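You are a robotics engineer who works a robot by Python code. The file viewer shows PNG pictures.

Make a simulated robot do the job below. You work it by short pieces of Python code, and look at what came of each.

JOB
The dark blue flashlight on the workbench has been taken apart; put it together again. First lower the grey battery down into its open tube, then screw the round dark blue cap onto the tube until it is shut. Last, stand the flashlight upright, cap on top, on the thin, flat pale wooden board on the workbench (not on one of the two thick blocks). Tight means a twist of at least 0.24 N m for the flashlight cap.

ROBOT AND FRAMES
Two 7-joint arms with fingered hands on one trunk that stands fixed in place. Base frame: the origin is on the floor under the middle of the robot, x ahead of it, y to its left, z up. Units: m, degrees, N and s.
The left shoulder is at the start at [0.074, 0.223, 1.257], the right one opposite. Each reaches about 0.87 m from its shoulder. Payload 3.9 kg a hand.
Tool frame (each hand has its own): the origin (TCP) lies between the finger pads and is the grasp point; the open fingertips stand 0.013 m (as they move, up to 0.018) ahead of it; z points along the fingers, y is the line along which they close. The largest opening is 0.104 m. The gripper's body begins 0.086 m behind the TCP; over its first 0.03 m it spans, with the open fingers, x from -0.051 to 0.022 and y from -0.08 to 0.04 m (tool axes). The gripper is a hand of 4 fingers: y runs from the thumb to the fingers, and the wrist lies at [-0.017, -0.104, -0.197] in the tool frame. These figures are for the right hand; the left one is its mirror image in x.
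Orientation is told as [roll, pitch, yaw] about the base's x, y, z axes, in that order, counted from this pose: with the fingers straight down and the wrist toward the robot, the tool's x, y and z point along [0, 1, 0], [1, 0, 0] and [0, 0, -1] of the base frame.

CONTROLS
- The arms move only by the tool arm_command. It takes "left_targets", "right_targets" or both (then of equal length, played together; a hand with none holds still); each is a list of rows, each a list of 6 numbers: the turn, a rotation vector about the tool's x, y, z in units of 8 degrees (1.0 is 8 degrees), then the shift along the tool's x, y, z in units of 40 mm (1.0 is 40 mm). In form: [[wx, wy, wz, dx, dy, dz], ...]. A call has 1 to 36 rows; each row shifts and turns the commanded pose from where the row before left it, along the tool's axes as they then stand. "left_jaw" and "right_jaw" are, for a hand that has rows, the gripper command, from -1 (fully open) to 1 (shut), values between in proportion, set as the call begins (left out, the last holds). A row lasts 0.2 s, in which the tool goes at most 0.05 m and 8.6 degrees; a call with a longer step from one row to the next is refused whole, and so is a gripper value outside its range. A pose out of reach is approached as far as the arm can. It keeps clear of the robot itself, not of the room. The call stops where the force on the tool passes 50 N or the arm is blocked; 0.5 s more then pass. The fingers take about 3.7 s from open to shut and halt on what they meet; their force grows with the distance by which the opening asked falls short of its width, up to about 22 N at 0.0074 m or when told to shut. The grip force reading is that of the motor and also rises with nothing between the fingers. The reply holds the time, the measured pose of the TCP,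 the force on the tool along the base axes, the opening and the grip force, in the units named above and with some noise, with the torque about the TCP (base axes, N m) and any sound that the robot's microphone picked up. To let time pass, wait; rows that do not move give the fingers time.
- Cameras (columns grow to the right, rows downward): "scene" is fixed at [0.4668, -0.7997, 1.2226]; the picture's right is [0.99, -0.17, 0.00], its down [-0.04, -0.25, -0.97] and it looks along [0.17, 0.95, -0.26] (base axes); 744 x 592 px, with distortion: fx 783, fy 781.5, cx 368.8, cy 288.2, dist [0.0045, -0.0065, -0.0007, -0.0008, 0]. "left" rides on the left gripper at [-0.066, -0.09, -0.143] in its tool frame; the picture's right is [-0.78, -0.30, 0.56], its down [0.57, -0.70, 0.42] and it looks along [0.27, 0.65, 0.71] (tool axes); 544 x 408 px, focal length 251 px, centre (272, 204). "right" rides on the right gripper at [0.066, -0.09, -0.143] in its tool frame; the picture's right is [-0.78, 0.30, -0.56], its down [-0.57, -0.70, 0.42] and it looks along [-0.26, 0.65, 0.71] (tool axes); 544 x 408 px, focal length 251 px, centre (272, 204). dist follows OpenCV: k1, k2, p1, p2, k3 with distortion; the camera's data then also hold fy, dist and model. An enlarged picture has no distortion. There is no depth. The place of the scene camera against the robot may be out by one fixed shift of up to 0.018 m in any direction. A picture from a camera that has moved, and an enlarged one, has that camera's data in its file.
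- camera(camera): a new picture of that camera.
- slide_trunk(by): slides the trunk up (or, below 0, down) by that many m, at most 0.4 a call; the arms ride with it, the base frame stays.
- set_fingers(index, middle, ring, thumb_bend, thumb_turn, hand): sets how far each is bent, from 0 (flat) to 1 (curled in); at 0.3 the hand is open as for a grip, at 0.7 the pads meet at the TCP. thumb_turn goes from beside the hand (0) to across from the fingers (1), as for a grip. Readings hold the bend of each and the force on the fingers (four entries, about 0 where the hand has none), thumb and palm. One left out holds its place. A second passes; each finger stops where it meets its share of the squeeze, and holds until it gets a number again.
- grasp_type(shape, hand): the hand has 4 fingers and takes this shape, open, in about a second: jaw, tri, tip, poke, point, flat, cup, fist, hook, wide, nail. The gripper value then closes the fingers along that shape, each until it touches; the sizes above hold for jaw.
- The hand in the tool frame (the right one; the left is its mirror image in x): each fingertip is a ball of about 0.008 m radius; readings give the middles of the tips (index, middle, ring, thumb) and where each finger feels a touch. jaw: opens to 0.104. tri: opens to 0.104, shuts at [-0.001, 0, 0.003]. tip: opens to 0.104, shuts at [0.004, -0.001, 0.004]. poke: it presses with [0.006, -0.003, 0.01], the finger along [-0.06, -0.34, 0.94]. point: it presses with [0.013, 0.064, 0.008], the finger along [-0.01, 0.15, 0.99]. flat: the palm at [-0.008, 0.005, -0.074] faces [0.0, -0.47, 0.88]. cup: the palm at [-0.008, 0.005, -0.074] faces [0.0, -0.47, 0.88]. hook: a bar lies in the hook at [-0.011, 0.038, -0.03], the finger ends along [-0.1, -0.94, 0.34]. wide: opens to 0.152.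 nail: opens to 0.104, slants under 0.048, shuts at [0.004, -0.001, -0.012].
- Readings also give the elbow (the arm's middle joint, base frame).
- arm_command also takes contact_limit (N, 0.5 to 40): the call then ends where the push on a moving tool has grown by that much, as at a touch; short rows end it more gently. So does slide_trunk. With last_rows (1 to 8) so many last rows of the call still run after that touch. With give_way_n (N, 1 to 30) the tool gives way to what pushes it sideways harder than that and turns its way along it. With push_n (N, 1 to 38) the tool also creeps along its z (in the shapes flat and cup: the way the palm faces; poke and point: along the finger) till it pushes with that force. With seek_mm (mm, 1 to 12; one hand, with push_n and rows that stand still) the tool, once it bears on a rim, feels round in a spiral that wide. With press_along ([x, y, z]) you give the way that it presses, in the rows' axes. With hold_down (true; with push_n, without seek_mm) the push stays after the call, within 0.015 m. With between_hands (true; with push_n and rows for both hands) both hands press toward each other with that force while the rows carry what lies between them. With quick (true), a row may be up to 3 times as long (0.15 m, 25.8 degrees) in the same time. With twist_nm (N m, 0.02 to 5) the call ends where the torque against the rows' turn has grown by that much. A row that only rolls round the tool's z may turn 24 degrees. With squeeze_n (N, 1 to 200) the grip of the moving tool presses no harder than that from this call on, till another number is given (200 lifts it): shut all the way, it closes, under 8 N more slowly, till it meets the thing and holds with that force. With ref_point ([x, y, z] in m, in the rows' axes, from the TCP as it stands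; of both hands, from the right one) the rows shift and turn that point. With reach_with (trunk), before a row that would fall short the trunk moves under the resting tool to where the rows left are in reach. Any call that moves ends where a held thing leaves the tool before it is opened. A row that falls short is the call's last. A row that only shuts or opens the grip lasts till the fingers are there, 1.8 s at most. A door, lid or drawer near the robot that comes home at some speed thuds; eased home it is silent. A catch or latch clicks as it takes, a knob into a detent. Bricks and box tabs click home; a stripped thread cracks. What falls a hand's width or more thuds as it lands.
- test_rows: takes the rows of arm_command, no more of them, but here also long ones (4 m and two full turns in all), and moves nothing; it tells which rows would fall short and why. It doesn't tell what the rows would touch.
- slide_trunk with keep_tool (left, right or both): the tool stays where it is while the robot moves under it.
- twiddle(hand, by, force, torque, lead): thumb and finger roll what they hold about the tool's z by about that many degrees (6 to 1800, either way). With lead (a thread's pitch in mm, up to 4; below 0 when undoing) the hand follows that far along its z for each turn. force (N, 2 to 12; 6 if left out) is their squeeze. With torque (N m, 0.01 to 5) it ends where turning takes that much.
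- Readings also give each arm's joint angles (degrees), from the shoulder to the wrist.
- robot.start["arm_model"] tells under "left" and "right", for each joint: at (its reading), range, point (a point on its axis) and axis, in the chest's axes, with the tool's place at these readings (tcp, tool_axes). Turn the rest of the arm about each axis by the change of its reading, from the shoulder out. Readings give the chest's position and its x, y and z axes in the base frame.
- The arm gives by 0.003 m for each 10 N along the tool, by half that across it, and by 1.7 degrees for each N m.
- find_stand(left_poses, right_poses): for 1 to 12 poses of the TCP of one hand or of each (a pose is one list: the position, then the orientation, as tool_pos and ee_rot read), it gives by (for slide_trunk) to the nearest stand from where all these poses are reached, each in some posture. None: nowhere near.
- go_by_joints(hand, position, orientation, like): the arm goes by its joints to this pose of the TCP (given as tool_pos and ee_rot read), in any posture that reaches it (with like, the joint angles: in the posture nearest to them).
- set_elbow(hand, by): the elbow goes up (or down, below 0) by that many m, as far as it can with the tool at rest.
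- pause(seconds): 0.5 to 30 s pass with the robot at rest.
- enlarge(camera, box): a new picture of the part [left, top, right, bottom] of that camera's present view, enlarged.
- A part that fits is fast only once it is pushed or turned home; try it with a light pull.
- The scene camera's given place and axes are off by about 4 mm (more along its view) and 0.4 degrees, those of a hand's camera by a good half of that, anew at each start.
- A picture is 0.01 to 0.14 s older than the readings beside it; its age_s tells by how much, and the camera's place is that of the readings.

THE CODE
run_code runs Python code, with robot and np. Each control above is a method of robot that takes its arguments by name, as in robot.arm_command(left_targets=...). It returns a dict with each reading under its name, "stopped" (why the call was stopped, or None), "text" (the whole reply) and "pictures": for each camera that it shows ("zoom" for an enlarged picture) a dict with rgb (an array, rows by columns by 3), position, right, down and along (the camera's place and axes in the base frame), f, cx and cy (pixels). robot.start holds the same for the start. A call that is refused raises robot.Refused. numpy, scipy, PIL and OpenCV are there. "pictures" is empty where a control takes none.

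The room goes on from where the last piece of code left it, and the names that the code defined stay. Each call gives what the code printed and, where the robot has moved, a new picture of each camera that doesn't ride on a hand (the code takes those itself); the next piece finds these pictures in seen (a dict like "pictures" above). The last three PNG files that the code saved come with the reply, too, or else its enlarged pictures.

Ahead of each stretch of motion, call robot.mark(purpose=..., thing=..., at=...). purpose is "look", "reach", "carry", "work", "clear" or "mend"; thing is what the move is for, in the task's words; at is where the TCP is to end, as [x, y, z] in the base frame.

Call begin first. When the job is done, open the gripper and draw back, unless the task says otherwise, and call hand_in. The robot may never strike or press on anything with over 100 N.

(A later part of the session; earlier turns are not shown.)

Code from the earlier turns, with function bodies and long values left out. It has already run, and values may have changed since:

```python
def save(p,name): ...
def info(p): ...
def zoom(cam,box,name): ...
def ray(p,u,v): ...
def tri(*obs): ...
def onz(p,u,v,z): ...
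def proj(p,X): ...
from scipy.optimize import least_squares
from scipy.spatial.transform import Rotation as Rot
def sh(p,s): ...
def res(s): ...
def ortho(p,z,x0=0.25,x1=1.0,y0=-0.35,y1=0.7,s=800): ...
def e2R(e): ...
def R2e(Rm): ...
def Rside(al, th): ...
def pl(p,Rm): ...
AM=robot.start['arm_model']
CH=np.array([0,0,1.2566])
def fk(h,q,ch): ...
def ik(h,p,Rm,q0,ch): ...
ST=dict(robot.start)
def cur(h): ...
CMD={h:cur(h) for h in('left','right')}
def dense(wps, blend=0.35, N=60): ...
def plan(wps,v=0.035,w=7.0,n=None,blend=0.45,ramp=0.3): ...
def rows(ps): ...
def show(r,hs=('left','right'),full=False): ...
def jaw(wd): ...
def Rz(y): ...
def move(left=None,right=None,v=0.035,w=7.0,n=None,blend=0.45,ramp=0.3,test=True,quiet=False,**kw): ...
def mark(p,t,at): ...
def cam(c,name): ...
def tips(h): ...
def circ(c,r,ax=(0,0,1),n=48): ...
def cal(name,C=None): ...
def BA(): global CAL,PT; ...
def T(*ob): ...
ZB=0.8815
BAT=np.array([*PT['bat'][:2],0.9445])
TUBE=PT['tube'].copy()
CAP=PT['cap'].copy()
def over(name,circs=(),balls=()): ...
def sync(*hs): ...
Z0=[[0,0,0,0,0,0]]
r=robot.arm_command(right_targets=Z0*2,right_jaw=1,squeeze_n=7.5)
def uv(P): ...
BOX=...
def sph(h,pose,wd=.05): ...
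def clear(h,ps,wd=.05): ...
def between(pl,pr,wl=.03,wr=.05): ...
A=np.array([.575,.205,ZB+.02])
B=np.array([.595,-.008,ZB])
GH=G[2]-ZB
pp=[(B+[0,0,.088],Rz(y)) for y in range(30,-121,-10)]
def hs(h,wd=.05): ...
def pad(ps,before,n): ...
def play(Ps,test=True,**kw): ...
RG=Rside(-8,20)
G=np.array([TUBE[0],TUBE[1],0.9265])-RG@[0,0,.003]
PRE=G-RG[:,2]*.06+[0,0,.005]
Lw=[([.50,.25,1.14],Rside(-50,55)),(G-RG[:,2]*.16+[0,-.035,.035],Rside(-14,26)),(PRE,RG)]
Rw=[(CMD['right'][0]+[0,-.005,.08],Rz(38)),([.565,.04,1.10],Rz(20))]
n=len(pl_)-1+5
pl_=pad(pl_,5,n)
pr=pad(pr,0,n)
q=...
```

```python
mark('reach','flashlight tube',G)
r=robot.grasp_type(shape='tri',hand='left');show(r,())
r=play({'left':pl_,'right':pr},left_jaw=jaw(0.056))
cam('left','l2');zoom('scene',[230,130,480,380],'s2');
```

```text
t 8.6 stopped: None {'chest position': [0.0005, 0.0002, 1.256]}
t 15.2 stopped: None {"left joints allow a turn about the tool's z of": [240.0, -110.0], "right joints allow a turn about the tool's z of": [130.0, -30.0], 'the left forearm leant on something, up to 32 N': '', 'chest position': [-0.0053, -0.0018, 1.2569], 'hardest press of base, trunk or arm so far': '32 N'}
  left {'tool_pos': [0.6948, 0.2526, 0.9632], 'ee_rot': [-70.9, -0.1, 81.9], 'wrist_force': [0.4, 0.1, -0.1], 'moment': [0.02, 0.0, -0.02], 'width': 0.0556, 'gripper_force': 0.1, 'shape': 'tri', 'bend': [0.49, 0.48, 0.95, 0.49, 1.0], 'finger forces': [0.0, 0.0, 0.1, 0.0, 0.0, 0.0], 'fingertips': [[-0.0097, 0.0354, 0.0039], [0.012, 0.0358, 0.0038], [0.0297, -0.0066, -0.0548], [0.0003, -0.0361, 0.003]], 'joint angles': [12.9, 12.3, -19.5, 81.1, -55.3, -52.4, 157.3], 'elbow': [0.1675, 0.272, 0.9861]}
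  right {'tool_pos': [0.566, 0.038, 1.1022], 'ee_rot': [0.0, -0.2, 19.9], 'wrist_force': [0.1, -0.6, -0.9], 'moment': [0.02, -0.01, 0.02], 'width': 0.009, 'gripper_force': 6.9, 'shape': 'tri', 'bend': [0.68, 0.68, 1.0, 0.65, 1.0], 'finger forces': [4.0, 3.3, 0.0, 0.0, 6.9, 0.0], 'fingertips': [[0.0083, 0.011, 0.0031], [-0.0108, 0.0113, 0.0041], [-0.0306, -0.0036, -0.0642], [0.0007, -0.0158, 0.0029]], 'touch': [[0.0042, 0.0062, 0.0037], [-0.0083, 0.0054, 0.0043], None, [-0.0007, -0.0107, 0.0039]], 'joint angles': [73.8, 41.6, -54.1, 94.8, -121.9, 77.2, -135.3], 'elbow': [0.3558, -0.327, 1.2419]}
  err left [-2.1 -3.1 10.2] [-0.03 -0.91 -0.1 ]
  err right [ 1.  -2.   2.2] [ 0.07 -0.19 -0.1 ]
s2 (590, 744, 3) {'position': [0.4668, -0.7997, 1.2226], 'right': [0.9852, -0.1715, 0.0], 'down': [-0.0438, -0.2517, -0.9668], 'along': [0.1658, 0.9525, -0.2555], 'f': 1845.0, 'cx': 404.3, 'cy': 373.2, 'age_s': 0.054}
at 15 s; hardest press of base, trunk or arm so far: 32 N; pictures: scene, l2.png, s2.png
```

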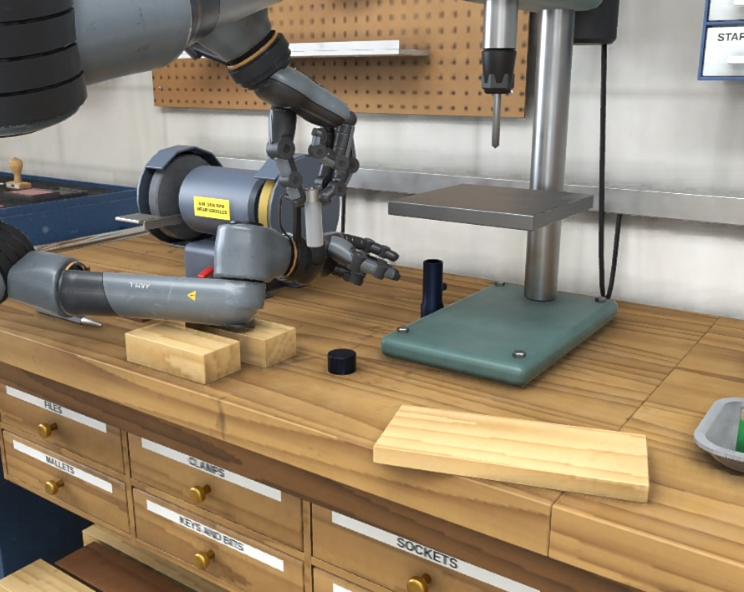

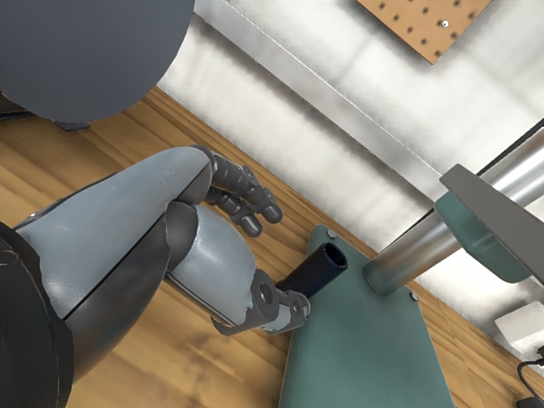

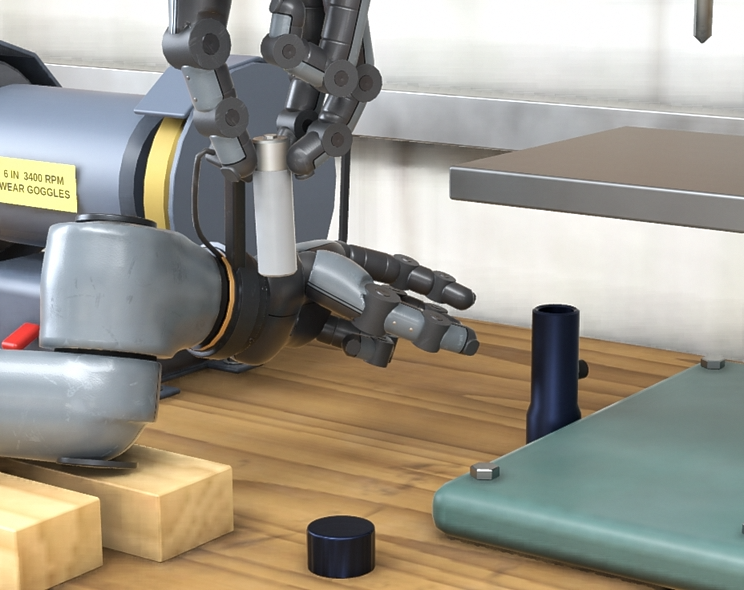

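```python
def axes(h,q):
    m=AM[h];Rm=np.eye(3);out=[]
    for i in range(7):
        a=np.array(m['axis'][i]);a=a/np.linalg.norm(a);out.append(Rm@a);Rm=Rm@Rot.from_rotvec(a*np.radians(q[i]-m['at'][i])).as_matrix()
    return np.array(out)
ch=np.array(ST['chest position'])
for h in('left','right'):
    q=np.array(ST[h+'_joint angles']);a,b,pts=fk(h,q,ch);print(h,a.round(4),pts[3:6].round(3),axes(h,q)[4:6].round(2))
print(ST['chest axes'])
def fore(h,q,ch,sg=None):
    a,b,pts=fk(h,q,ch);ax=axes(h,q);w=pts[5];d=pts[4]-w;d/=np.linalg.norm(d);o6=ax[5]*SG[h]
    c=[w+d*s+o6*off for s,off in((0,.068),(.04,.062),(.08,.052),(.12,.042),(.16,.032),(.2,.02),(.24,0.005))]+[(pts[4]+pts[3])/2,pts[3]]
    return np.array(c),np.array([.033,.032,.031,.031,.032,.035,.04,.045,.06])
SG={'left':-np.sign(axes('left',ST['left_joint angles'])[5][2]),'right':np.sign(axes('right',ST['right_joint angles'])[5][0])};print(SG)
cam('scene','s3');p=cal('s3');cs=[]
for h in('left','right'):
    c,r_=fore(h,np.array(ST[h+'_joint angles']),ch);c2,r2=sph(h,cur(h),ST[h+'_width'])
    cs+=[circ(x,y,x-p['position']) for x,y in zip(np.r_[c,c2[-4:]],np.r_[r_,r2[-4:]])]
zoom('scene',[0,130,400,400],'s4');over('s4',cs);over('s3',cs);cam('right','r3');
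```

```text
left [0.6937 0.2515 0.9588] [[0.161 0.269 0.986]
 [0.265 0.238 0.955]
 [0.49  0.175 1.009]] [[-0.94  0.35  0.02]
 [-0.13 -0.29 -0.95]]
right [0.5637 0.0373 1.0994] [[ 0.352 -0.331  1.243]
 [ 0.423 -0.247  1.266]
 [ 0.471 -0.014  1.296]] [[ 0.41  0.88  0.24]
 [-0.77  0.48 -0.42]]
[[1.0, 0.0001, 0.0047], [-0.0001, 1.0, 0.0011], [-0.0047, -0.0011, 1.0]]
{'left': np.float64(1.0), 'right': np.float64(-1.0)}
s4 (590, 744, 3) {'position': [0.4668, -0.7997, 1.2226], 'right': [0.9852, -0.1715, 0.0], 'down': [-0.0438, -0.2517, -0.9668], 'along': [0.1658, 0.9525, -0.2555], 'f': 1458.6, 'cx': 685.7, 'cy': 338.1, 'age_s': 0.054}
at 15 s; hardest press of base, trunk or arm so far: 32 N; pictures: s4.png, s3.png, r3.png
```

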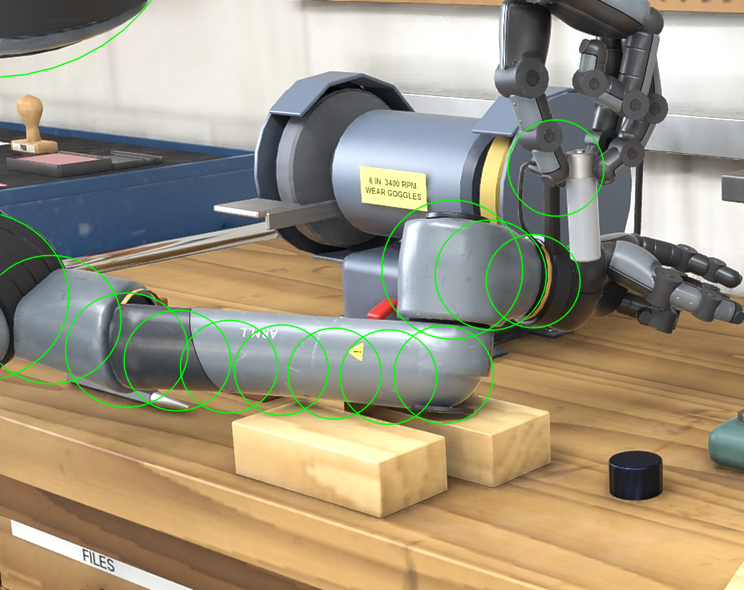

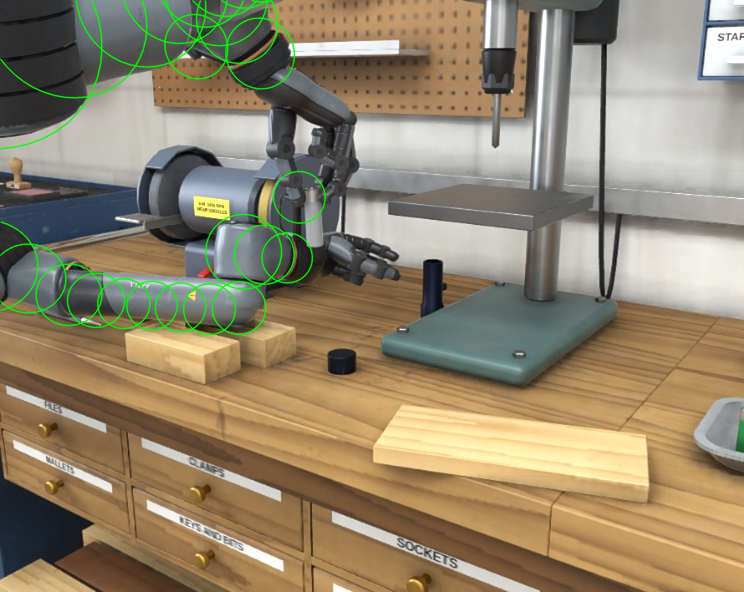

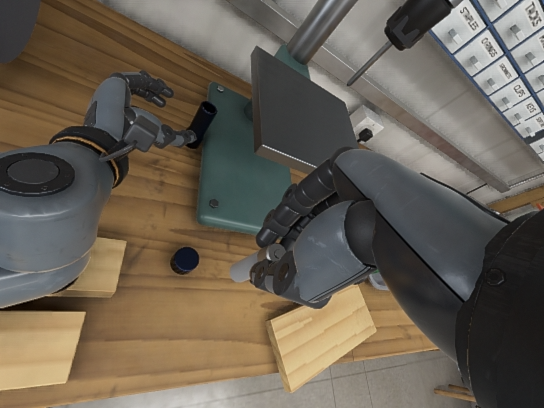

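```python
def fore(h,q,ch):
    a,b,pts=fk(h,q,ch);ax=axes(h,q);d=ax[4];e=pts[4]+d*((pts[5]-pts[4])@d)
    c=[e+(pts[4]-e)*t for t in np.linspace(0,1,7)]+[(pts[4]+pts[3])/2,pts[3]]
    return np.array(c),np.array([.035,.031,.031,.031,.031,.032,.04,.045,.065])
BOX['blocks']=([.345,-.297,.88],[.492,-.128,.919]);BOX['dbase']=([.545,-.58,.88],[.88,-.375,.912])
def ikz(h,p,Rm,q0,ch,ez):
    rg=np.array(AM[h]['range']);q0=np.clip(q0,rg[:,0]+2.1,rg[:,1]-2.1)
    def f(q):
        a,b,pts=fk(h,q,ch);return np.r_[(a-p)*100,Rot.from_matrix(b@Rm.T).as_rotvec()*20,(q-q0)*0.0005,(pts[3][2]-ez)*3]
    s=least_squares(f,q0,bounds=(rg[:,0]+2,rg[:,1]-2));a,b,pts=fk(h,s.x,ch);return s.x,np.linalg.norm(a-p),pts
def fclear(h,q,ch):
    c,r_=fore(h,q,ch);c=uv(c);out={}
    for k,(lo,hi) in BOX.items():
        d=np.linalg.norm(c-np.clip(c,lo,hi),axis=1)-r_
        if d.min()<.06:out[k]=(round(float(d.min()),3),int(d.argmin()))
    return out
q0=np.array(ST['left_joint angles'])
for th in(28,32,36):
  for al in(-8,-18,-28):
    for ez in(1.02,1.10):
        Rm=Rside(al,th);g=np.array([TUBE[0],TUBE[1],0.9265]);q,e,pts=ikz('left',g,Rm,q0,CH,ez)
        print(th,al,ez,q.round(),round(e,3),pts[3].round(2),fclear('left',q,CH),{k:v[0] for k,v in clear('left',[(g,Rm)]).items()})
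zoom('left',[265,225,365,300],'l_t2');zoom('right',[165,90,245,150],'r_t2');
```

```text
28 -8 1.02 [ 27.  16. -28.  65. -41. -56. 157.] 0.0 [0.23 0.28 1.02] {'blocks': (-0.007, 0), 'bench': (0.031, 0)} {'table': 0.011, 'dbase': 0.004, 'blocks': 0.041, 'bench': 0.02}
28 -8 1.1 [ 35.  31. -51.  68. -24. -64. 170.] 0.0 [0.26 0.33 1.06] {'blocks': (-0.006, 0), 'bench': (0.031, 0)} {'table': 0.011, 'dbase': 0.004, 'blocks': 0.041, 'bench': 0.02}
28 -18 1.02 [ 24.  22. -29.  69. -36. -47. 152.] 0.0 [0.22 0.31 1.02] {'blocks': (-0.002, 0), 'bench': (0.031, 0)} {'table': 0.035, 'dbase': 0.004, 'blocks': 0.048, 'bench': 0.02}
28 -18 1.1 [ 34.  38. -54.  73. -22. -54. 170.] 0.0 [0.25 0.37 1.07] {'rest': (0.049, 2), 'blocks': (0.002, 0), 'bench': (0.031, 0)} {'table': 0.035, 'dbase': 0.004, 'blocks': 0.048, 'bench': 0.02}
28 -28 1.02 [ 22.  25. -27.  72. -30. -35. 143.] 0.0 [0.21 0.32 1.02] {'rest': (0.057, 2), 'blocks': (0.01, 1), 'bench': (0.033, 0)} {'table': 0.057, 'dbase': 0.005, 'rest': 0.037, 'bench': 0.02}
28 -28 1.1 [ 34.  44. -55.  74. -23. -41. 170.] 0.0 [0.24 0.39 1.09] {'rest': (0.024, 2), 'blocks': (0.022, 0), 'bench': (0.031, 0)} {'table': 0.057, 'dbase': 0.005, 'rest': 0.037, 'bench': 0.02}
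32 -8 1.02 [ 28.  14. -25.  65. -39. -58. 150.] 0.0 [0.24 0.27 1.02] {'blocks': (0.007, 0), 'bench': (0.045, 0)} {'table': 0.003, 'dbase': 0.004, 'blocks': 0.054, 'bench': 0.024}
32 -8 1.1 [ 40.  36. -60.  71. -13. -67. 170.] 0.0 [0.28 0.35 1.09] {'blocks': (0.008, 0), 'bench': (0.045, 0)} {'table': 0.003, 'dbase': 0.004, 'blocks': 0.054, 'bench': 0.024}
32 -18 1.02 [ 25.  20. -27.  70. -32. -49. 144.] 0.0 [0.23 0.3  1.02] {'blocks': (0.011, 0), 'bench': (0.046, 0)} {'table': 0.026, 'dbase': 0.004, 'bench': 0.024}
32 -18 1.1 [ 40.  42. -62.  75. -13. -57. 169.] 0.0 [0.27 0.38 1.1 ] {'rest': (0.045, 2), 'blocks': (0.014, 0), 'bench': (0.045, 0)} {'table': 0.026, 'dbase': 0.004, 'bench': 0.024}
32 -28 1.02 [ 23.  24. -25.  73. -24. -39. 134.] 0.0 [0.22 0.32 1.02] {'rest': (0.06, 2), 'blocks': (0.022, 0), 'bench': (0.049, 0)} {'table': 0.048, 'dbase': 0.004, 'rest': 0.043, 'bench': 0.024}
32 -28 1.1 [ 37.  46. -59.  76. -15. -44. 165.] 0.0 [0.25 0.39 1.1 ] {'rest': (0.023, 2), 'blocks': (0.028, 0), 'bench': (0.044, 0)} {'table': 0.048, 'dbase': 0.004, 'rest': 0.043, 'bench': 0.024}
36 -8 1.02 [ 29.  12. -22.  65. -37. -60. 142.] 0.0 [0.24 0.26 1.02] {'blocks': (0.022, 0), 'bench': (0.059, 0)} {'table': -0.005, 'dbase': 0.004, 'bench': 0.026}
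36 -8 1.1 [ 44.  37. -63.  72.  -6. -69. 167.] 0.0 [0.29 0.35 1.1 ] {'blocks': (0.021, 0), 'bench': (0.059, 0)} {'table': -0.005, 'dbase': 0.004, 'bench': 0.026}
36 -18 1.02 [ 26.  19. -25.  71. -28. -52. 136.] 0.0 [0.23 0.29 1.02] {'blocks': (0.025, 0)} {'table': 0.017, 'dbase': 0.004, 'bench': 0.026}
36 -18 1.1 [ 40.  42. -61.  76.  -8. -59. 162.] 0.0 [0.27 0.37 1.1 ] {'rest': (0.047, 3), 'blocks': (0.025, 0), 'bench': (0.058, 0)} {'table': 0.017, 'dbase': 0.004, 'bench': 0.026}
36 -28 1.02 [ 24.  22. -24.  74. -20. -43. 126.] 0.0 [0.22 0.31 1.02] {'blocks': (0.034, 2)} {'table': 0.038, 'dbase': 0.004, 'rest': 0.052, 'bench': 0.026}
36 -28 1.1 [ 37.  45. -57.  77.  -9. -47. 157.] 0.0 [0.26 0.39 1.1 ] {'rest': (0.027, 2), 'blocks': (0.035, 0), 'bench': (0.058, 0)} {'table': 0.038, 'dbase': 0.004, 'rest': 0.052, 'bench': 0.026}
l_t2 (408, 544, 3) {'position': [0.5693, 0.1788, 1.0731], 'right': [0.7295, -0.4047, 0.5515], 'down': [0.1112, -0.7253, -0.6795], 'along': [0.6749, 0.557, -0.484], 'f': 1367.7, 'cx': 38.1, 'cy': -114.2, 'age_s': 0.028}
r_t2 (408, 544, 3) {'position': [0.4565, 0.0698, 1.2449], 'right': [0.5411, -0.6267, 0.5607], 'down': [-0.46, -0.7788, -0.4265], 'along': [0.704, -0.0271, -0.7097], 'f': 1709.7, 'cx': 727.6, 'cy': 775.2, 'age_s': 0.026}
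at 15 s; hardest press of base, trunk or arm so far: 32 N; pictures: l_t2.png, r_t2.png
```

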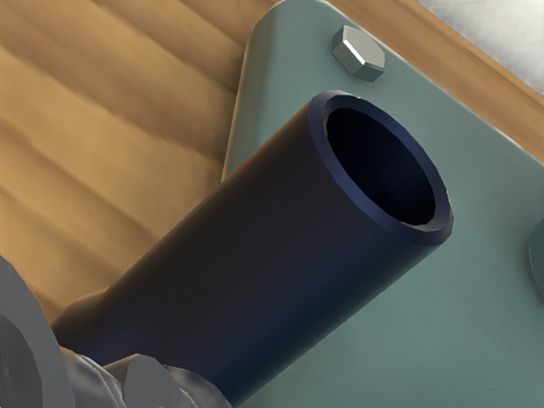

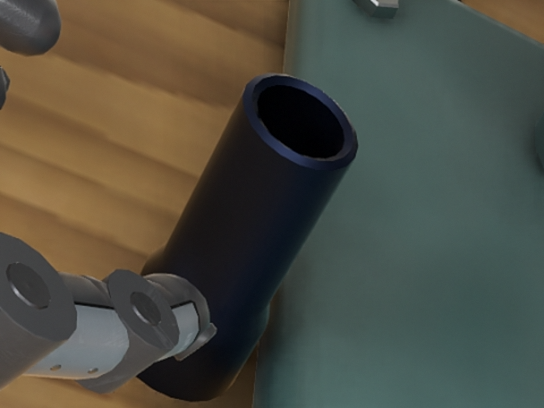

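```python
print(T(('l_t2',383,163),('r_t2',301,119),('s_tube',360,106)))
RG=Rside(-20,27);G=np.array([TUBE[0],TUBE[1],ZB+.072])-RG@[0,0,.003]
PRE=G-RG[:,2]*.045+[0,0,.008]
for p_ in(PRE,G):
    q,e,pts=ikz('left',p_,RG,q0,CH,1.0);print(q.round(),fclear('left',q,CH),clear('left',[(p_,RG)],.056))
sync('left')
mark('mend','left forearm off the thick block, on to the flashlight tube',PRE)
r=move(left=[(CMD['left'][0]+[0,0,.02],Rside(-9,22)),(PRE,RG)],v=.015,w=4)
zoom('scene',[150,170,480,400],'s5');cam('left','l3');
```

```text
(array([0.7546, 0.2451, 0.972 ]), [0.0005, 0.0007, 0.0003])
[ 15.  21. -19.  89. -31. -50. 135.] {'blocks': (0.047, 3), 'bench': (0.054, 8)} {'rest': (0.056, 0, 20)}
[ 21.  11. -14.  74. -39. -42. 135.] {'blocks': (0.026, 0), 'bench': (0.053, 6)} {'table': (0.044, 0, 22), 'dbase': (0.033, 0, 15), 'bench': (0.048, 0, 6)}
t 16.7 stopped: None {"left joints allow a turn about the tool's z of": [50.0, -180.0], 'the left forearm leant on something, up to 31 N': '', 'chest position': [-0.0, 0.0, 1.2571], 'hardest press of base, trunk or arm so far': '32 N'}
  left {'tool_pos': [0.7178, 0.2658, 0.9748], 'ee_rot': [-62.4, 0.3, 69.9], 'wrist_force': [-0.9, 0.4, -0.3], 'moment': [-0.01, 0.02, 0.03], 'width': 0.0556, 'gripper_force': 0.0, 'shape': 'tri', 'bend': [0.49, 0.48, 0.95, 0.49, 1.0], 'finger forces': [0.1, 0.0, 0.0, 0.0, 0.0, 0.0], 'fingertips': [[-0.0097, 0.0354, 0.0039], [0.012, 0.0358, 0.0038], [0.0297, -0.0066, -0.0548], [0.0003, -0.0361, 0.003]], 'joint angles': [15.0, 18.1, -17.1, 86.9, -32.1, -47.8, 132.6], 'elbow': [0.1781, 0.299, 0.9962]}
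  err left [ 2.5  3.7 -8.5] [-0.08  0.67 -0.1 ] n 6
s5 (590, 744, 3) {'position': [0.4668, -0.7997, 1.2226], 'right': [0.9852, -0.1715, 0.0], 'down': [-0.0438, -0.2517, -0.9668], 'along': [0.1658, 0.9525, -0.2555], 'f': 1766.4, 'cx': 493.0, 'cy': 302.1, 'age_s': 0.096}
at 17 s; hardest press of base, trunk or arm so far: 32 N; pictures: scene, s5.png, l3.png
```

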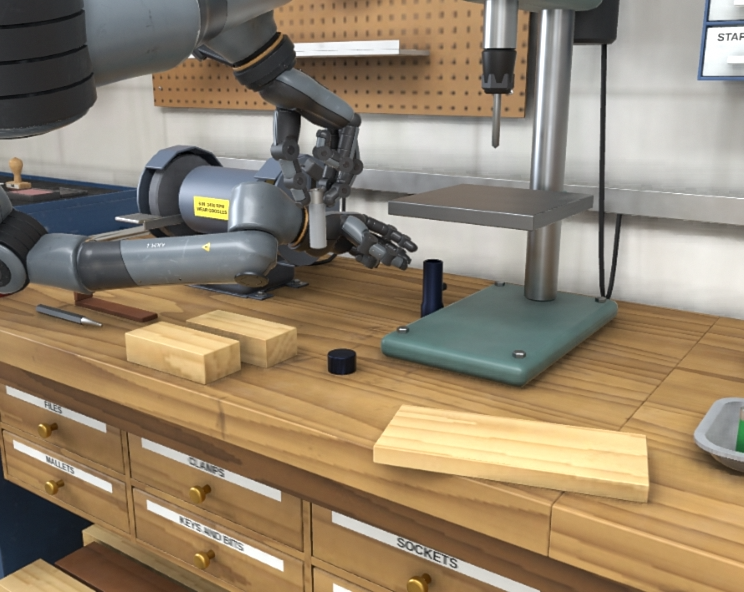

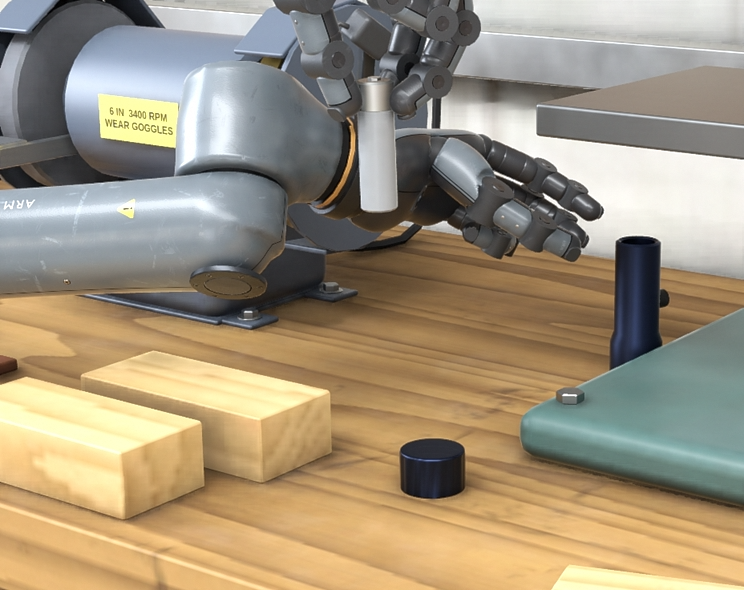

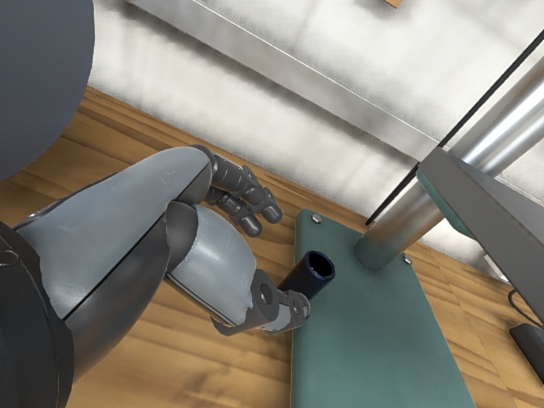

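```python
zoom('left',[215,185,375,305],'l_t3');zoom('scene',[365,225,465,305],'s_t3');zoom('right',[140,60,240,150],'r_t3')
for nm in('l_t3','s_t3','r_t3'): over(nm,[circ(TUBE,.013)],tips('left')[[0,1,3]])
```

```text
l_t3 (408, 544, 3) {'position': [0.5962, 0.215, 1.0991], 'right': [0.7029, -0.5665, 0.4301], 'down': [-0.1357, -0.7003, -0.7008], 'along': [0.6982, 0.4342, -0.5691], 'f': 854.8, 'cx': 193.8, 'cy': 64.6, 'age_s': 0.036}
s_t3 (590, 744, 3) {'position': [0.4668, -0.7997, 1.2226], 'right': [0.9852, -0.1715, 0.0], 'down': [-0.0438, -0.2517, -0.9668], 'along': [0.1658, 0.9525, -0.2555], 'f': 5759.7, 'cx': 31.6, 'cy': 465.8, 'age_s': 0.096}
r_t3 (408, 544, 3) {'position': [0.4603, 0.072, 1.244], 'right': [0.5419, -0.6274, 0.5592], 'down': [-0.4629, -0.7782, -0.4245], 'along': [0.7015, -0.0287, -0.7122], 'f': 1139.8, 'cx': 643.7, 'cy': 652.8, 'age_s': 0.034}
at 17 s; hardest press of base, trunk or arm so far: 32 N; pictures: l_t3.png, s_t3.png, r_t3.png
```

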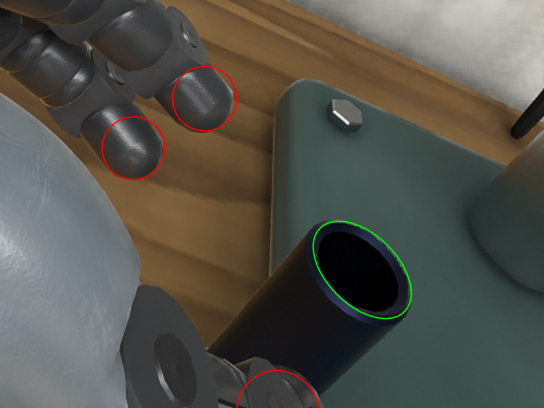

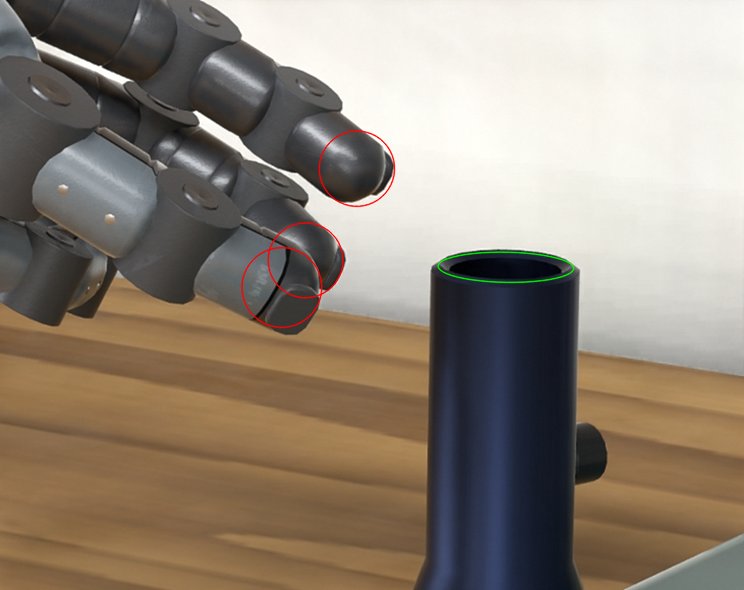

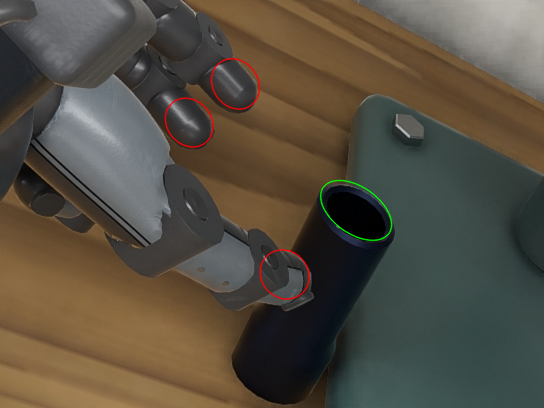

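```python
TUBE=np.array([.7553,.2467,.9717]);G=np.array([TUBE[0],TUBE[1],ZB+.072])-RG@[0,0,.0018]
sync('left');mark('reach','flashlight tube',G)
r=move(left=[(G,RG)],v=.016,left_jaw=jaw(0.042))
zoom('left',[215,150,375,270],'l_t4');zoom('scene',[385,235,485,325],'s_t4');zoom('right',[150,65,250,155],'r_t4')
for nm in('l_t4','s_t4','r_t4'): over(nm,[circ(TUBE,.013)],tips('left')[[0,1,3]])
print(fclear('left',np.array(ST['left_joint angles']),np.array(ST['chest position'])))
```

```text
t 18.0 stopped: None {"left joints allow a turn about the tool's z of": [40.0, -160.0], 'chest position': [-0.0002, 0.0006, 1.2569], 'hardest press of base, trunk or arm so far': '32 N'}
  left {'tool_pos': [0.7539, 0.2464, 0.954], 'ee_rot': [-62.8, 0.1, 70.1], 'wrist_force': [-0.6, -0.1, -0.4], 'moment': [0.01, -0.02, -0.01], 'width': 0.042, 'gripper_force': 0.1, 'shape': 'tri', 'bend': [0.54, 0.54, 0.95, 0.53, 1.0], 'finger forces': [0.0, 0.0, 0.1, 0.1, 0.0, 0.0], 'fingertips': [[-0.0099, 0.0276, 0.0043], [0.0111, 0.0295, 0.0038], [0.0297, -0.0066, -0.0548], [-0.0009, -0.0297, 0.0032]], 'joint angles': [21.5, 14.6, -17.7, 74.1, -37.6, -43.5, 138.6], 'elbow': [0.2084, 0.2776, 1.0044]}
  err left [ 0.1 -0.8 -0.3] [-0.03  0.22  0.1 ] n 5
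l_t4 (408, 544, 3) {'position': [0.6314, 0.1952, 1.0791], 'right': [0.6979, -0.5671, 0.4374], 'down': [-0.1287, -0.7, -0.7025], 'along': [0.7045, 0.434, -0.5615], 'f': 854.8, 'cx': 193.8, 'cy': 183.6, 'age_s': 0.034}
s_t4 (590, 744, 3) {'position': [0.4668, -0.7997, 1.2226], 'right': [0.9852, -0.1715, 0.0], 'down': [-0.0438, -0.2517, -0.9668], 'along': [0.1658, 0.9525, -0.2555], 'f': 5119.8, 'cx': -61.1, 'cy': 348.5, 'age_s': 0.061}
r_t4 (408, 544, 3) {'position': [0.4621, 0.0711, 1.2424], 'right': [0.5433, -0.6272, 0.5583], 'down': [-0.4617, -0.7785, -0.4252], 'along': [0.7013, -0.0268, -0.7124], 'f': 1139.8, 'cx': 598.4, 'cy': 630.1, 'age_s': 0.032}
{'blocks': (0.025, 0), 'bench': (0.056, 6)}
at 18 s; hardest press of base, trunk or arm so far: 32 N; pictures: scene, l_t4.png, s_t4.png, r_t4.png
```

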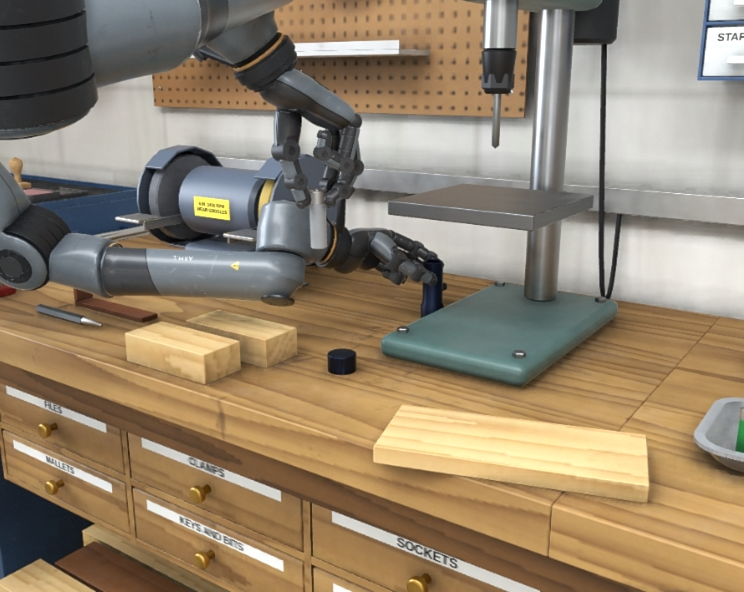

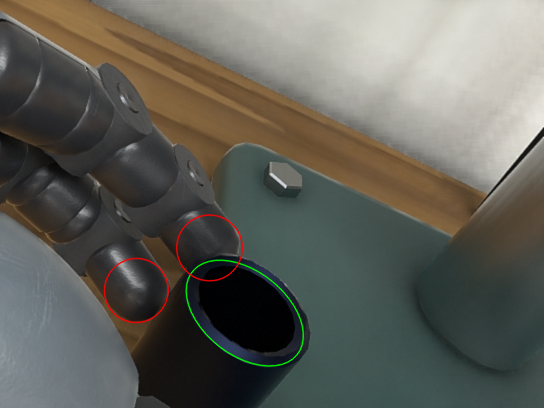

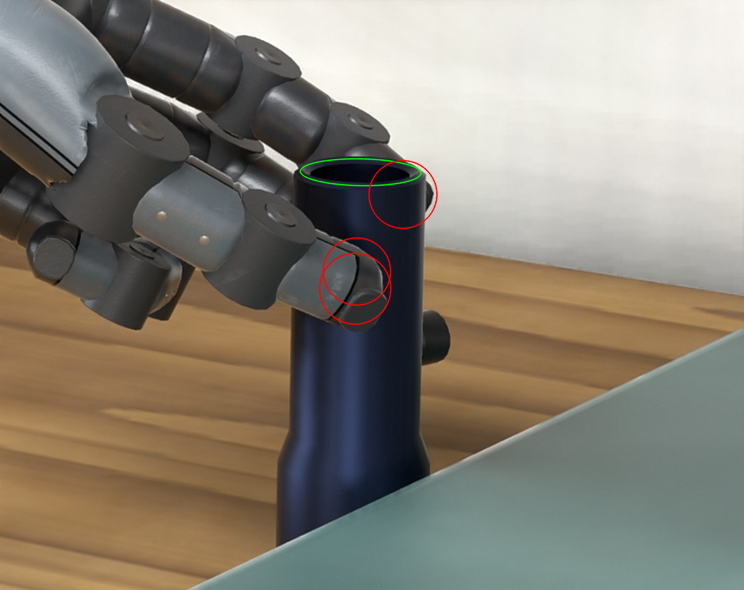

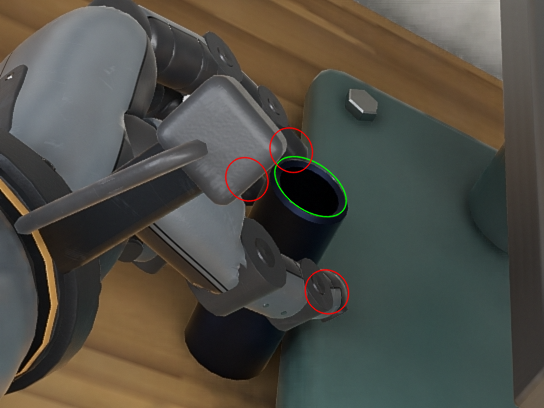

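```python
r=robot.arm_command(left_targets=Z0*2,left_jaw=1,squeeze_n=12);show(r)
zoom('left',[215,150,375,270],'l_t4');zoom('scene',[385,235,485,325],'s_t4');zoom('right',[150,65,250,155],'r_t4')
for nm in('l_t4','s_t4','r_t4'): over(nm,[circ(TUBE,.013),circ(TUBE-[0,0,.058],.0145),circ(TUBE-[0,0,.09],.017)])
```

```text
t 19.9 stopped: None {"left joints allow a turn about the tool's z of": [40.0, -160.0], 'chest position': [-0.0005, 0.0006, 1.2569], 'hardest press of base, trunk or arm so far': '32 N'}
  left {'tool_pos': [0.7522, 0.2462, 0.9552], 'ee_rot': [-62.8, 0.2, 70.1], 'wrist_force': [-0.7, 1.0, -0.1], 'mean force': [0.03, 0.11, 0.25], 'moment': [0.0, 0.02, 0.0], 'width': 0.0227, 'gripper_force': 11.8, 'shape': 'tri', 'bend': [0.62, 0.62, 1.0, 0.6, 1.0], 'finger forces': [6.2, 4.7, 0.0, 0.0, 10.3, 0.0], 'fingertips': [[-0.0082, 0.0184, 0.0041], [0.0109, 0.018, 0.0033], [0.0294, -0.0069, -0.0613], [-0.0003, -0.0205, 0.0033]], 'touch': [[-0.0065, 0.013, 0.0026], [0.0104, 0.0137, 0.0067], None, [-0.0006, -0.015, 0.0036]], 'joint angles': [21.4, 14.6, -17.7, 74.2, -37.5, -43.6, 138.5], 'elbow': [0.2084, 0.2776, 1.0044]}
  right {'tool_pos': [0.5699, 0.0386, 1.0975], 'ee_rot': [-0.1, -0.1, 20.0], 'wrist_force': [0.4, 0.2, 0.9], 'mean force': [-0.01, -0.04, -0.45], 'moment': [0.0, 0.0, -0.01], 'width': 0.0094, 'gripper_force': 7.6, 'shape': 'tri', 'bend': [0.66, 0.68, 1.0, 0.65, 1.0], 'finger forces': [3.5, 3.8, 0.0, 0.0, 7.2, 0.1], 'fingertips': [[0.0088, 0.0108, 0.0044], [-0.0108, 0.0113, 0.0041], [-0.0306, -0.0036, -0.0642], [0.0014, -0.0151, 0.0029]], 'touch': [[0.0044, 0.0073, 0.005], [-0.0077, 0.0059, 0.004], None, [-0.0001, -0.0092, 0.0026]], 'joint angles': [73.9, 41.6, -54.0, 94.8, -121.9, 77.3, -135.3], 'elbow': [0.3561, -0.3286, 1.2435]}
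l_t4 (408, 544, 3) {'position': [0.6309, 0.1945, 1.0797], 'right': [0.6978, -0.5667, 0.438], 'down': [-0.1301, -0.7018, -0.7005], 'along': [0.7043, 0.4318, -0.5635], 'f': 854.8, 'cx': 193.8, 'cy': 183.6, 'age_s': 0.032}
s_t4 (590, 744, 3) {'position': [0.4668, -0.7997, 1.2226], 'right': [0.9852, -0.1715, 0.0], 'down': [-0.0438, -0.2517, -0.9668], 'along': [0.1658, 0.9525, -0.2555], 'f': 5119.8, 'cx': -61.1, 'cy': 348.5, 'age_s': 0.092}
r_t4 (408, 544, 3) {'position': [0.4618, 0.0712, 1.2424], 'right': [0.5434, -0.6271, 0.5582], 'down': [-0.4615, -0.7786, -0.4253], 'along': [0.7013, -0.0266, -0.7124], 'f': 1139.8, 'cx': 598.4, 'cy': 630.1, 'age_s': 0.03}
at 20 s; hardest press of base, trunk or arm so far: 32 N; pictures: scene, l_t4.png, s_t4.png, r_t4.png
```

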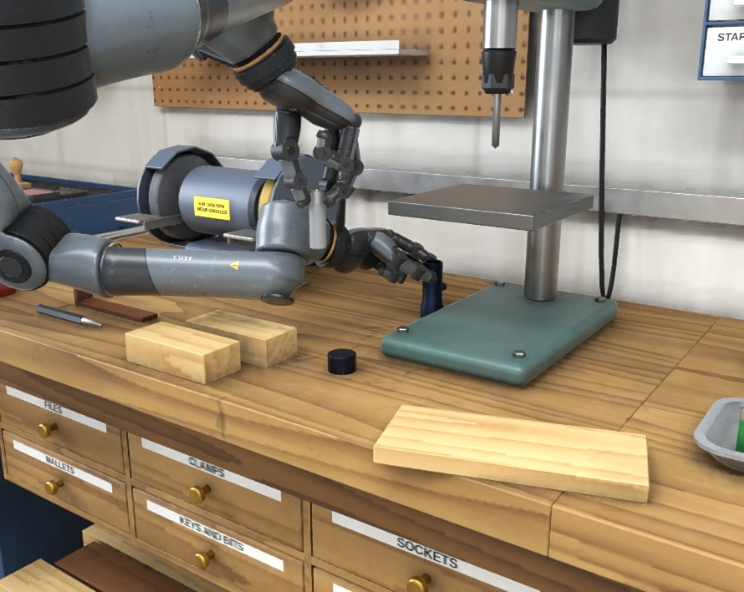

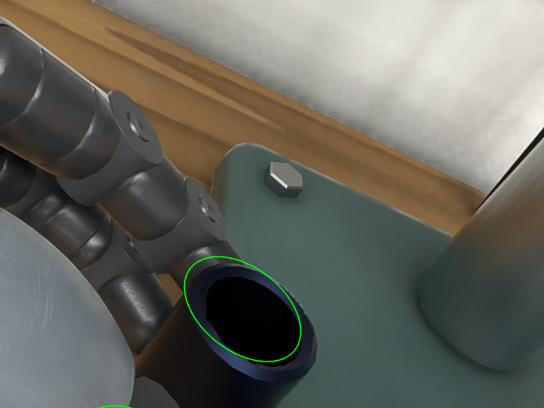

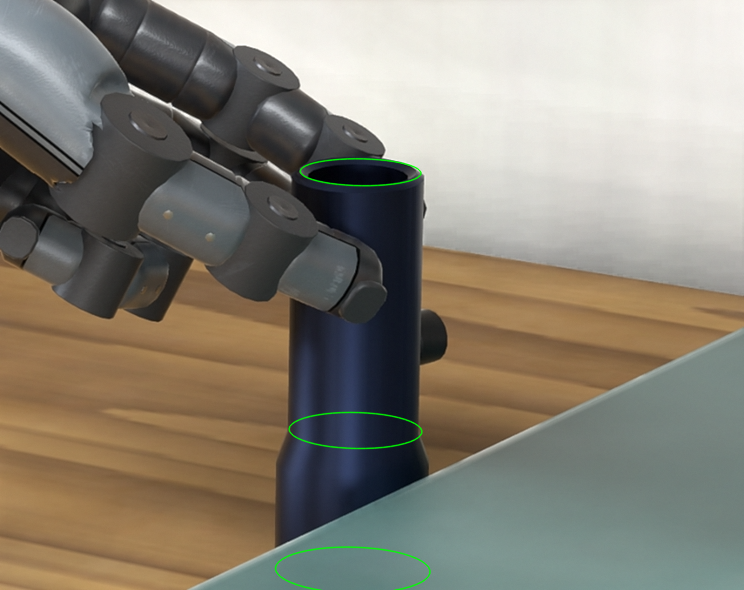

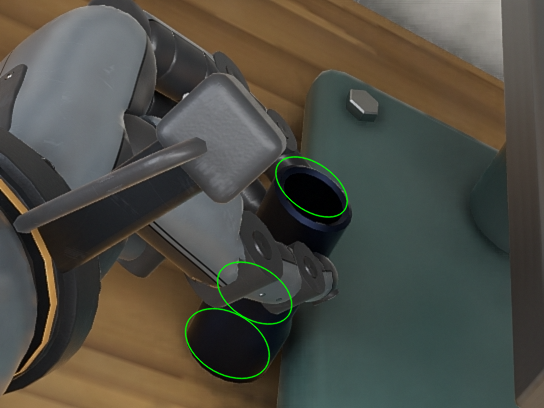

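```python
zoom('scene',[270,175,370,260],'s_b6');zoom('right',[218,228,308,296],'r_b6');
```

```text
s_b6 (590, 744, 3) {'position': [0.4668, -0.7997, 1.2226], 'right': [0.9852, -0.1715, 0.0], 'down': [-0.0438, -0.2517, -0.9668], 'along': [0.1658, 0.9525, -0.2555], 'f': 5426.3, 'cx': 709.7, 'cy': 785.7, 'age_s': 0.092}
r_b6 (408, 544, 3) {'position': [0.4618, 0.0712, 1.2424], 'right': [0.5434, -0.6271, 0.5582], 'down': [-0.4615, -0.7786, -0.4253], 'along': [0.7013, -0.0266, -0.7124], 'f': 1508.5, 'cx': 326.0, 'cy': -144.0, 'age_s': 0.03}
at 20 s; hardest press of base, trunk or arm so far: 32 N; pictures: s_b6.png, r_b6.png
```

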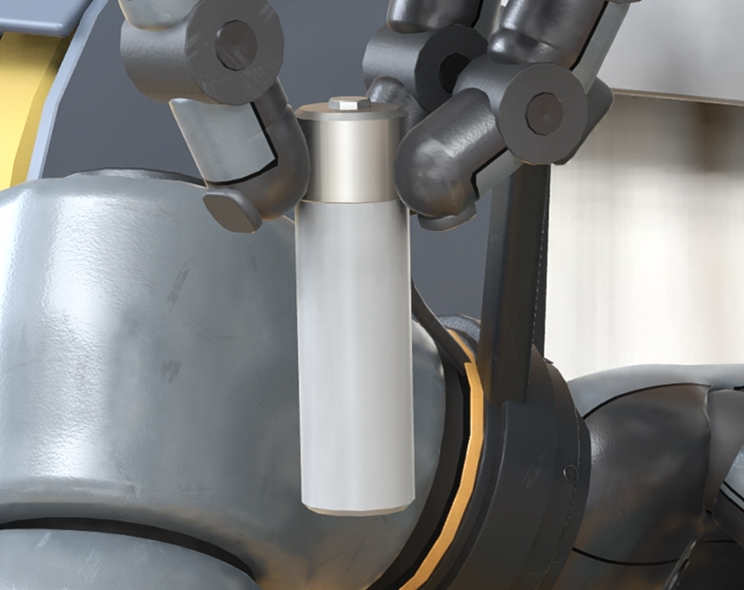

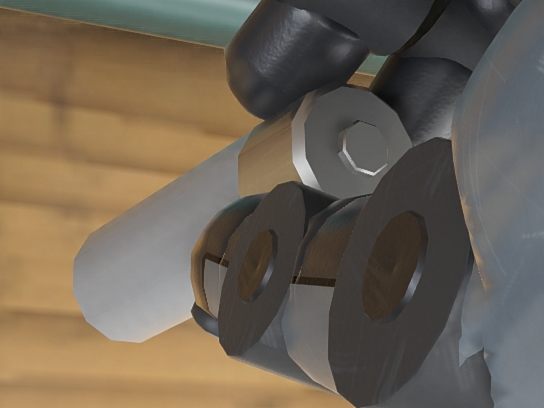

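```python
bt=T(('s_b6',349,99),('r_b6',366,146));bb=T(('s_b6',358.5,499),('r_b6',126,283));print(bt,bb)
ax=bt[0]-bb[0];print(np.linalg.norm(ax),np.degrees(ax[:2]/ax[2]))
sync('left','right')
pR,RR=CMD['right'];BB=RR.T@(bb[0]-pR);BT=RR.T@(bt[0]-pR);print(BB,BT)
pL,RL=CMD['left'];TT=RL.T@(TUBE+[-.001,-.0018,0]-pL);print(TT)
RA=Rside(-22,27);MOUTH=np.array([.585,.21,.995]);LA=MOUTH-RA@TT
RI=Rz(10);RAp=MOUTH+[0,0,.022]-RI@BB
pl_=plan([CMD['left'],(pL+[-.012,.008,.024],RL),(LA,RA)],v=.03)
pr=plan([CMD['right'],(RAp+[0,-.01,.025],RI),(RAp,RI)],v=.03)
n=len(pr)-1+7;pl_=pad(pl_,0,n);pr=pad(pr,7,n)
print(n,clear('left',pl_,.025),clear('right',pr,.01),between(pl_,pr,.025,.01))
print('bat',min(float((np.linalg.norm(sph('left',a,.025)[0]-(b[0]+b[1]@BB),axis=1)-sph('left',a,.025)[1]).min())-.009 for a,b in zip(pl_,pr)))
q=np.array(ST['left_joint angles'])
for ps in pl_[:13:3]:
    q,e,pts=ikz('left',ps[0],ps[1],q,CH,.99);print(q.round(),pts[3].round(2),fclear('left',q,CH))
print(robot.test_rows(left_targets=rows(pl_),right_targets=rows(pr))['text'])
print('deep',between([(LA,RA)],[(MOUTH+[0,0,.015],RI)],.025,.03),'cap',between([(LA,RA)],[(CAP-[0,0,.004],Rz(35))],.025,.055))
```

```text
(array([0.5694, 0.039 , 1.1061]), [0.0002, 0.0002]) (array([0.5693, 0.037 , 1.0429]), [0.0, 0.0])
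0.06323171672507412 [0.09065788 1.81315758]
[-0.001203   -0.00120634  0.05460016] [ 0.00053188 -0.00031803 -0.00860151]
[-0.01577856 -0.00056517 -0.00539145]
16 {'table': (0.042, 0, 22), 'dbase': (0.033, 0, 15), 'rest': (0.03, 8, 10), 'blocks': (0.052, 9, 7), 'bench': (0.048, 0, 6)} {'table': (0.048, 11, 3)} (0.055, 16, (8, 15))
bat 0.021255409828301243
[ 21.   3.  -5.  74. -43. -39. 127.] [0.2  0.23 1.  ] {'blocks': (0.026, 4), 'bench': (0.051, 6)}
[ 16. -10.   5.  86. -43. -38. 107.] [0.17 0.17 0.99] {'blocks': (0.037, 5), 'bench': (0.059, 6)}
[ -2. -21.  -1. 104. -44. -36.  97.] [0.09 0.12 0.99] {}
[-13. -21.  -9. 112. -46. -36.  98.] [0.04 0.12 0.99] {}
[-13. -21.  -9. 112. -46. -36.  98.] [0.04 0.12 0.99] {}
every row is in reach
left fingertips at the last pose, as now bent (base frame): [[0.598, 0.225, 0.982], [0.59, 0.23, 0.965], [0.519, 0.23, 0.977], [0.579, 0.191, 0.975]]
right fingertips at the last pose, as now bent (base frame): [[0.59, 0.222, 1.071], [0.593, 0.203, 1.072], [0.582, 0.182, 1.141], [0.566, 0.211, 1.073]]
deep (0.003, 0, (16, 15)) cap (0.039, 0, (22, 22))
at 20 s; hardest press of base, trunk or arm so far: 32 N; pictures: scene
```

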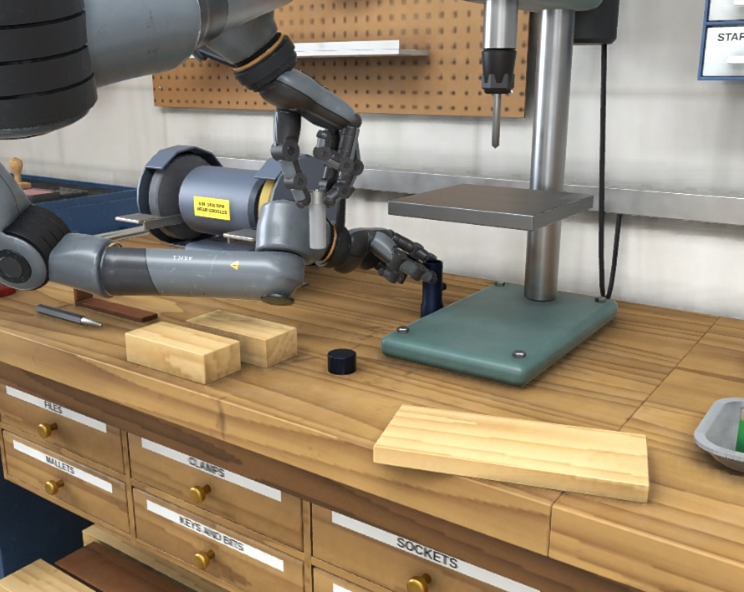

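```python
def align(a,b):
    a=a/np.linalg.norm(a);b=np.array(b,float)/np.linalg.norm(b);c=np.cross(a,b);s=np.linalg.norm(c)
    return Rot.from_rotvec(c/max(s,1e-12)*np.arctan2(s,a@b)).as_matrix()
RI=align(Rz(5)@(BT-BB),[0,0,1])@Rz(5);RAp=MOUTH+[0,0,.018]-RI@BB
pr=plan([CMD['right'],(RAp+[0,-.01,.028],RI),(RAp,RI)],v=.03);n=len(pr)-1+7;pr=pad(pr,7,n);pl_=pad(pl_,0,n)
mark('carry','flashlight tube and grey battery',RAp)
r=play({'left':pl_,'right':pr})
zoom('left',[245,130,425,265],'l_i');zoom('scene',[255,170,385,330],'s_i');zoom('right',[175,225,305,322],'r_i');
```

```text
t 24.4 stopped: None {"left joints allow a turn about the tool's z of": [210.0, -60.0], "right joints allow a turn about the tool's z of": [40.0, -40.0], 'chest position': [-0.0005, 0.0007, 1.2565], 'hardest press of base, trunk or arm so far': '32 N'}
  left {'tool_pos': [0.5852, 0.2125, 0.9758], 'ee_rot': [-62.9, 0.2, 68.2], 'wrist_force': [0.5, 0.9, -0.8], 'moment': [-0.04, 0.02, 0.01], 'width': 0.0224, 'gripper_force': 12.5, 'shape': 'tri', 'bend': [0.62, 0.62, 1.0, 0.6, 1.0], 'finger forces': [6.5, 4.0, 0.0, 0.0, 10.3, 0.1], 'fingertips': [[-0.0082, 0.0184, 0.0041], [0.0109, 0.018, 0.0033], [0.0304, -0.004, -0.0645], [-0.0009, -0.021, 0.0031]], 'touch': [[-0.0071, 0.0125, 0.0029], [0.01, 0.0135, 0.0052], None, [-0.0014, -0.0145, 0.0039]], 'joint angles': [-6.9, 16.5, -24.1, 112.6, -42.2, -53.8, 132.8], 'elbow': [0.0591, 0.291, 0.9735]}
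  right {'tool_pos': [0.58, 0.2103, 1.0718], 'ee_rot': [1.7, -1.0, 4.9], 'wrist_force': [-0.3, 0.8, -0.2], 'moment': [0.0, 0.03, 0.03], 'width': 0.0093, 'gripper_force': 7.4, 'shape': 'tri', 'bend': [0.66, 0.68, 1.0, 0.65, 1.0], 'finger forces': [3.5, 4.3, 0.1, 0.0, 7.5, 0.0], 'fingertips': [[0.0088, 0.0108, 0.0044], [-0.0108, 0.0113, 0.0041], [-0.0306, -0.0036, -0.0642], [-0.001, -0.0147, 0.0029]], 'touch': [[0.0043, 0.0071, 0.004], [-0.0093, 0.0047, 0.0045], None, [-0.0011, -0.0092, 0.0034]], 'joint angles': [86.3, 7.8, -59.5, 62.7, -135.4, 80.9, -115.5], 'elbow': [0.3696, -0.1491, 1.2505]}
  err left [ 2.2  1.1 -2.7] [-0.15  0.17  0.2 ]
  err right [-5.5  0.6  4.2] [ 0.14 -0.18 -0.09]
l_i (408, 544, 3) {'position': [0.4615, 0.1656, 1.1008], 'right': [0.6786, -0.5897, 0.4379], 'down': [-0.1497, -0.6947, -0.7036], 'along': [0.7191, 0.4119, -0.5597], 'f': 759.9, 'cx': 81.6, 'cy': 223.6, 'age_s': 0.039}
s_i (590, 744, 3) {'position': [0.4668, -0.7997, 1.2226], 'right': [0.9852, -0.1715, 0.0], 'down': [-0.0438, -0.2517, -0.9668], 'along': [0.1658, 0.9525, -0.2555], 'f': 2882.9, 'cx': 551.4, 'cy': 435.8, 'age_s': 0.099}
r_i (408, 544, 3) {'position': [0.4824, 0.265, 1.2169], 'right': [0.3535, -0.7651, 0.5382], 'down': [-0.644, -0.6164, -0.4532], 'along': [0.6784, -0.1865, -0.7106], 'f': 1052.1, 'cx': 405.9, 'cy': -86.8, 'age_s': 0.037}
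at 24 s; hardest press of base, trunk or arm so far: 32 N; pictures: scene, l_i.png, s_i.png, r_i.png
```

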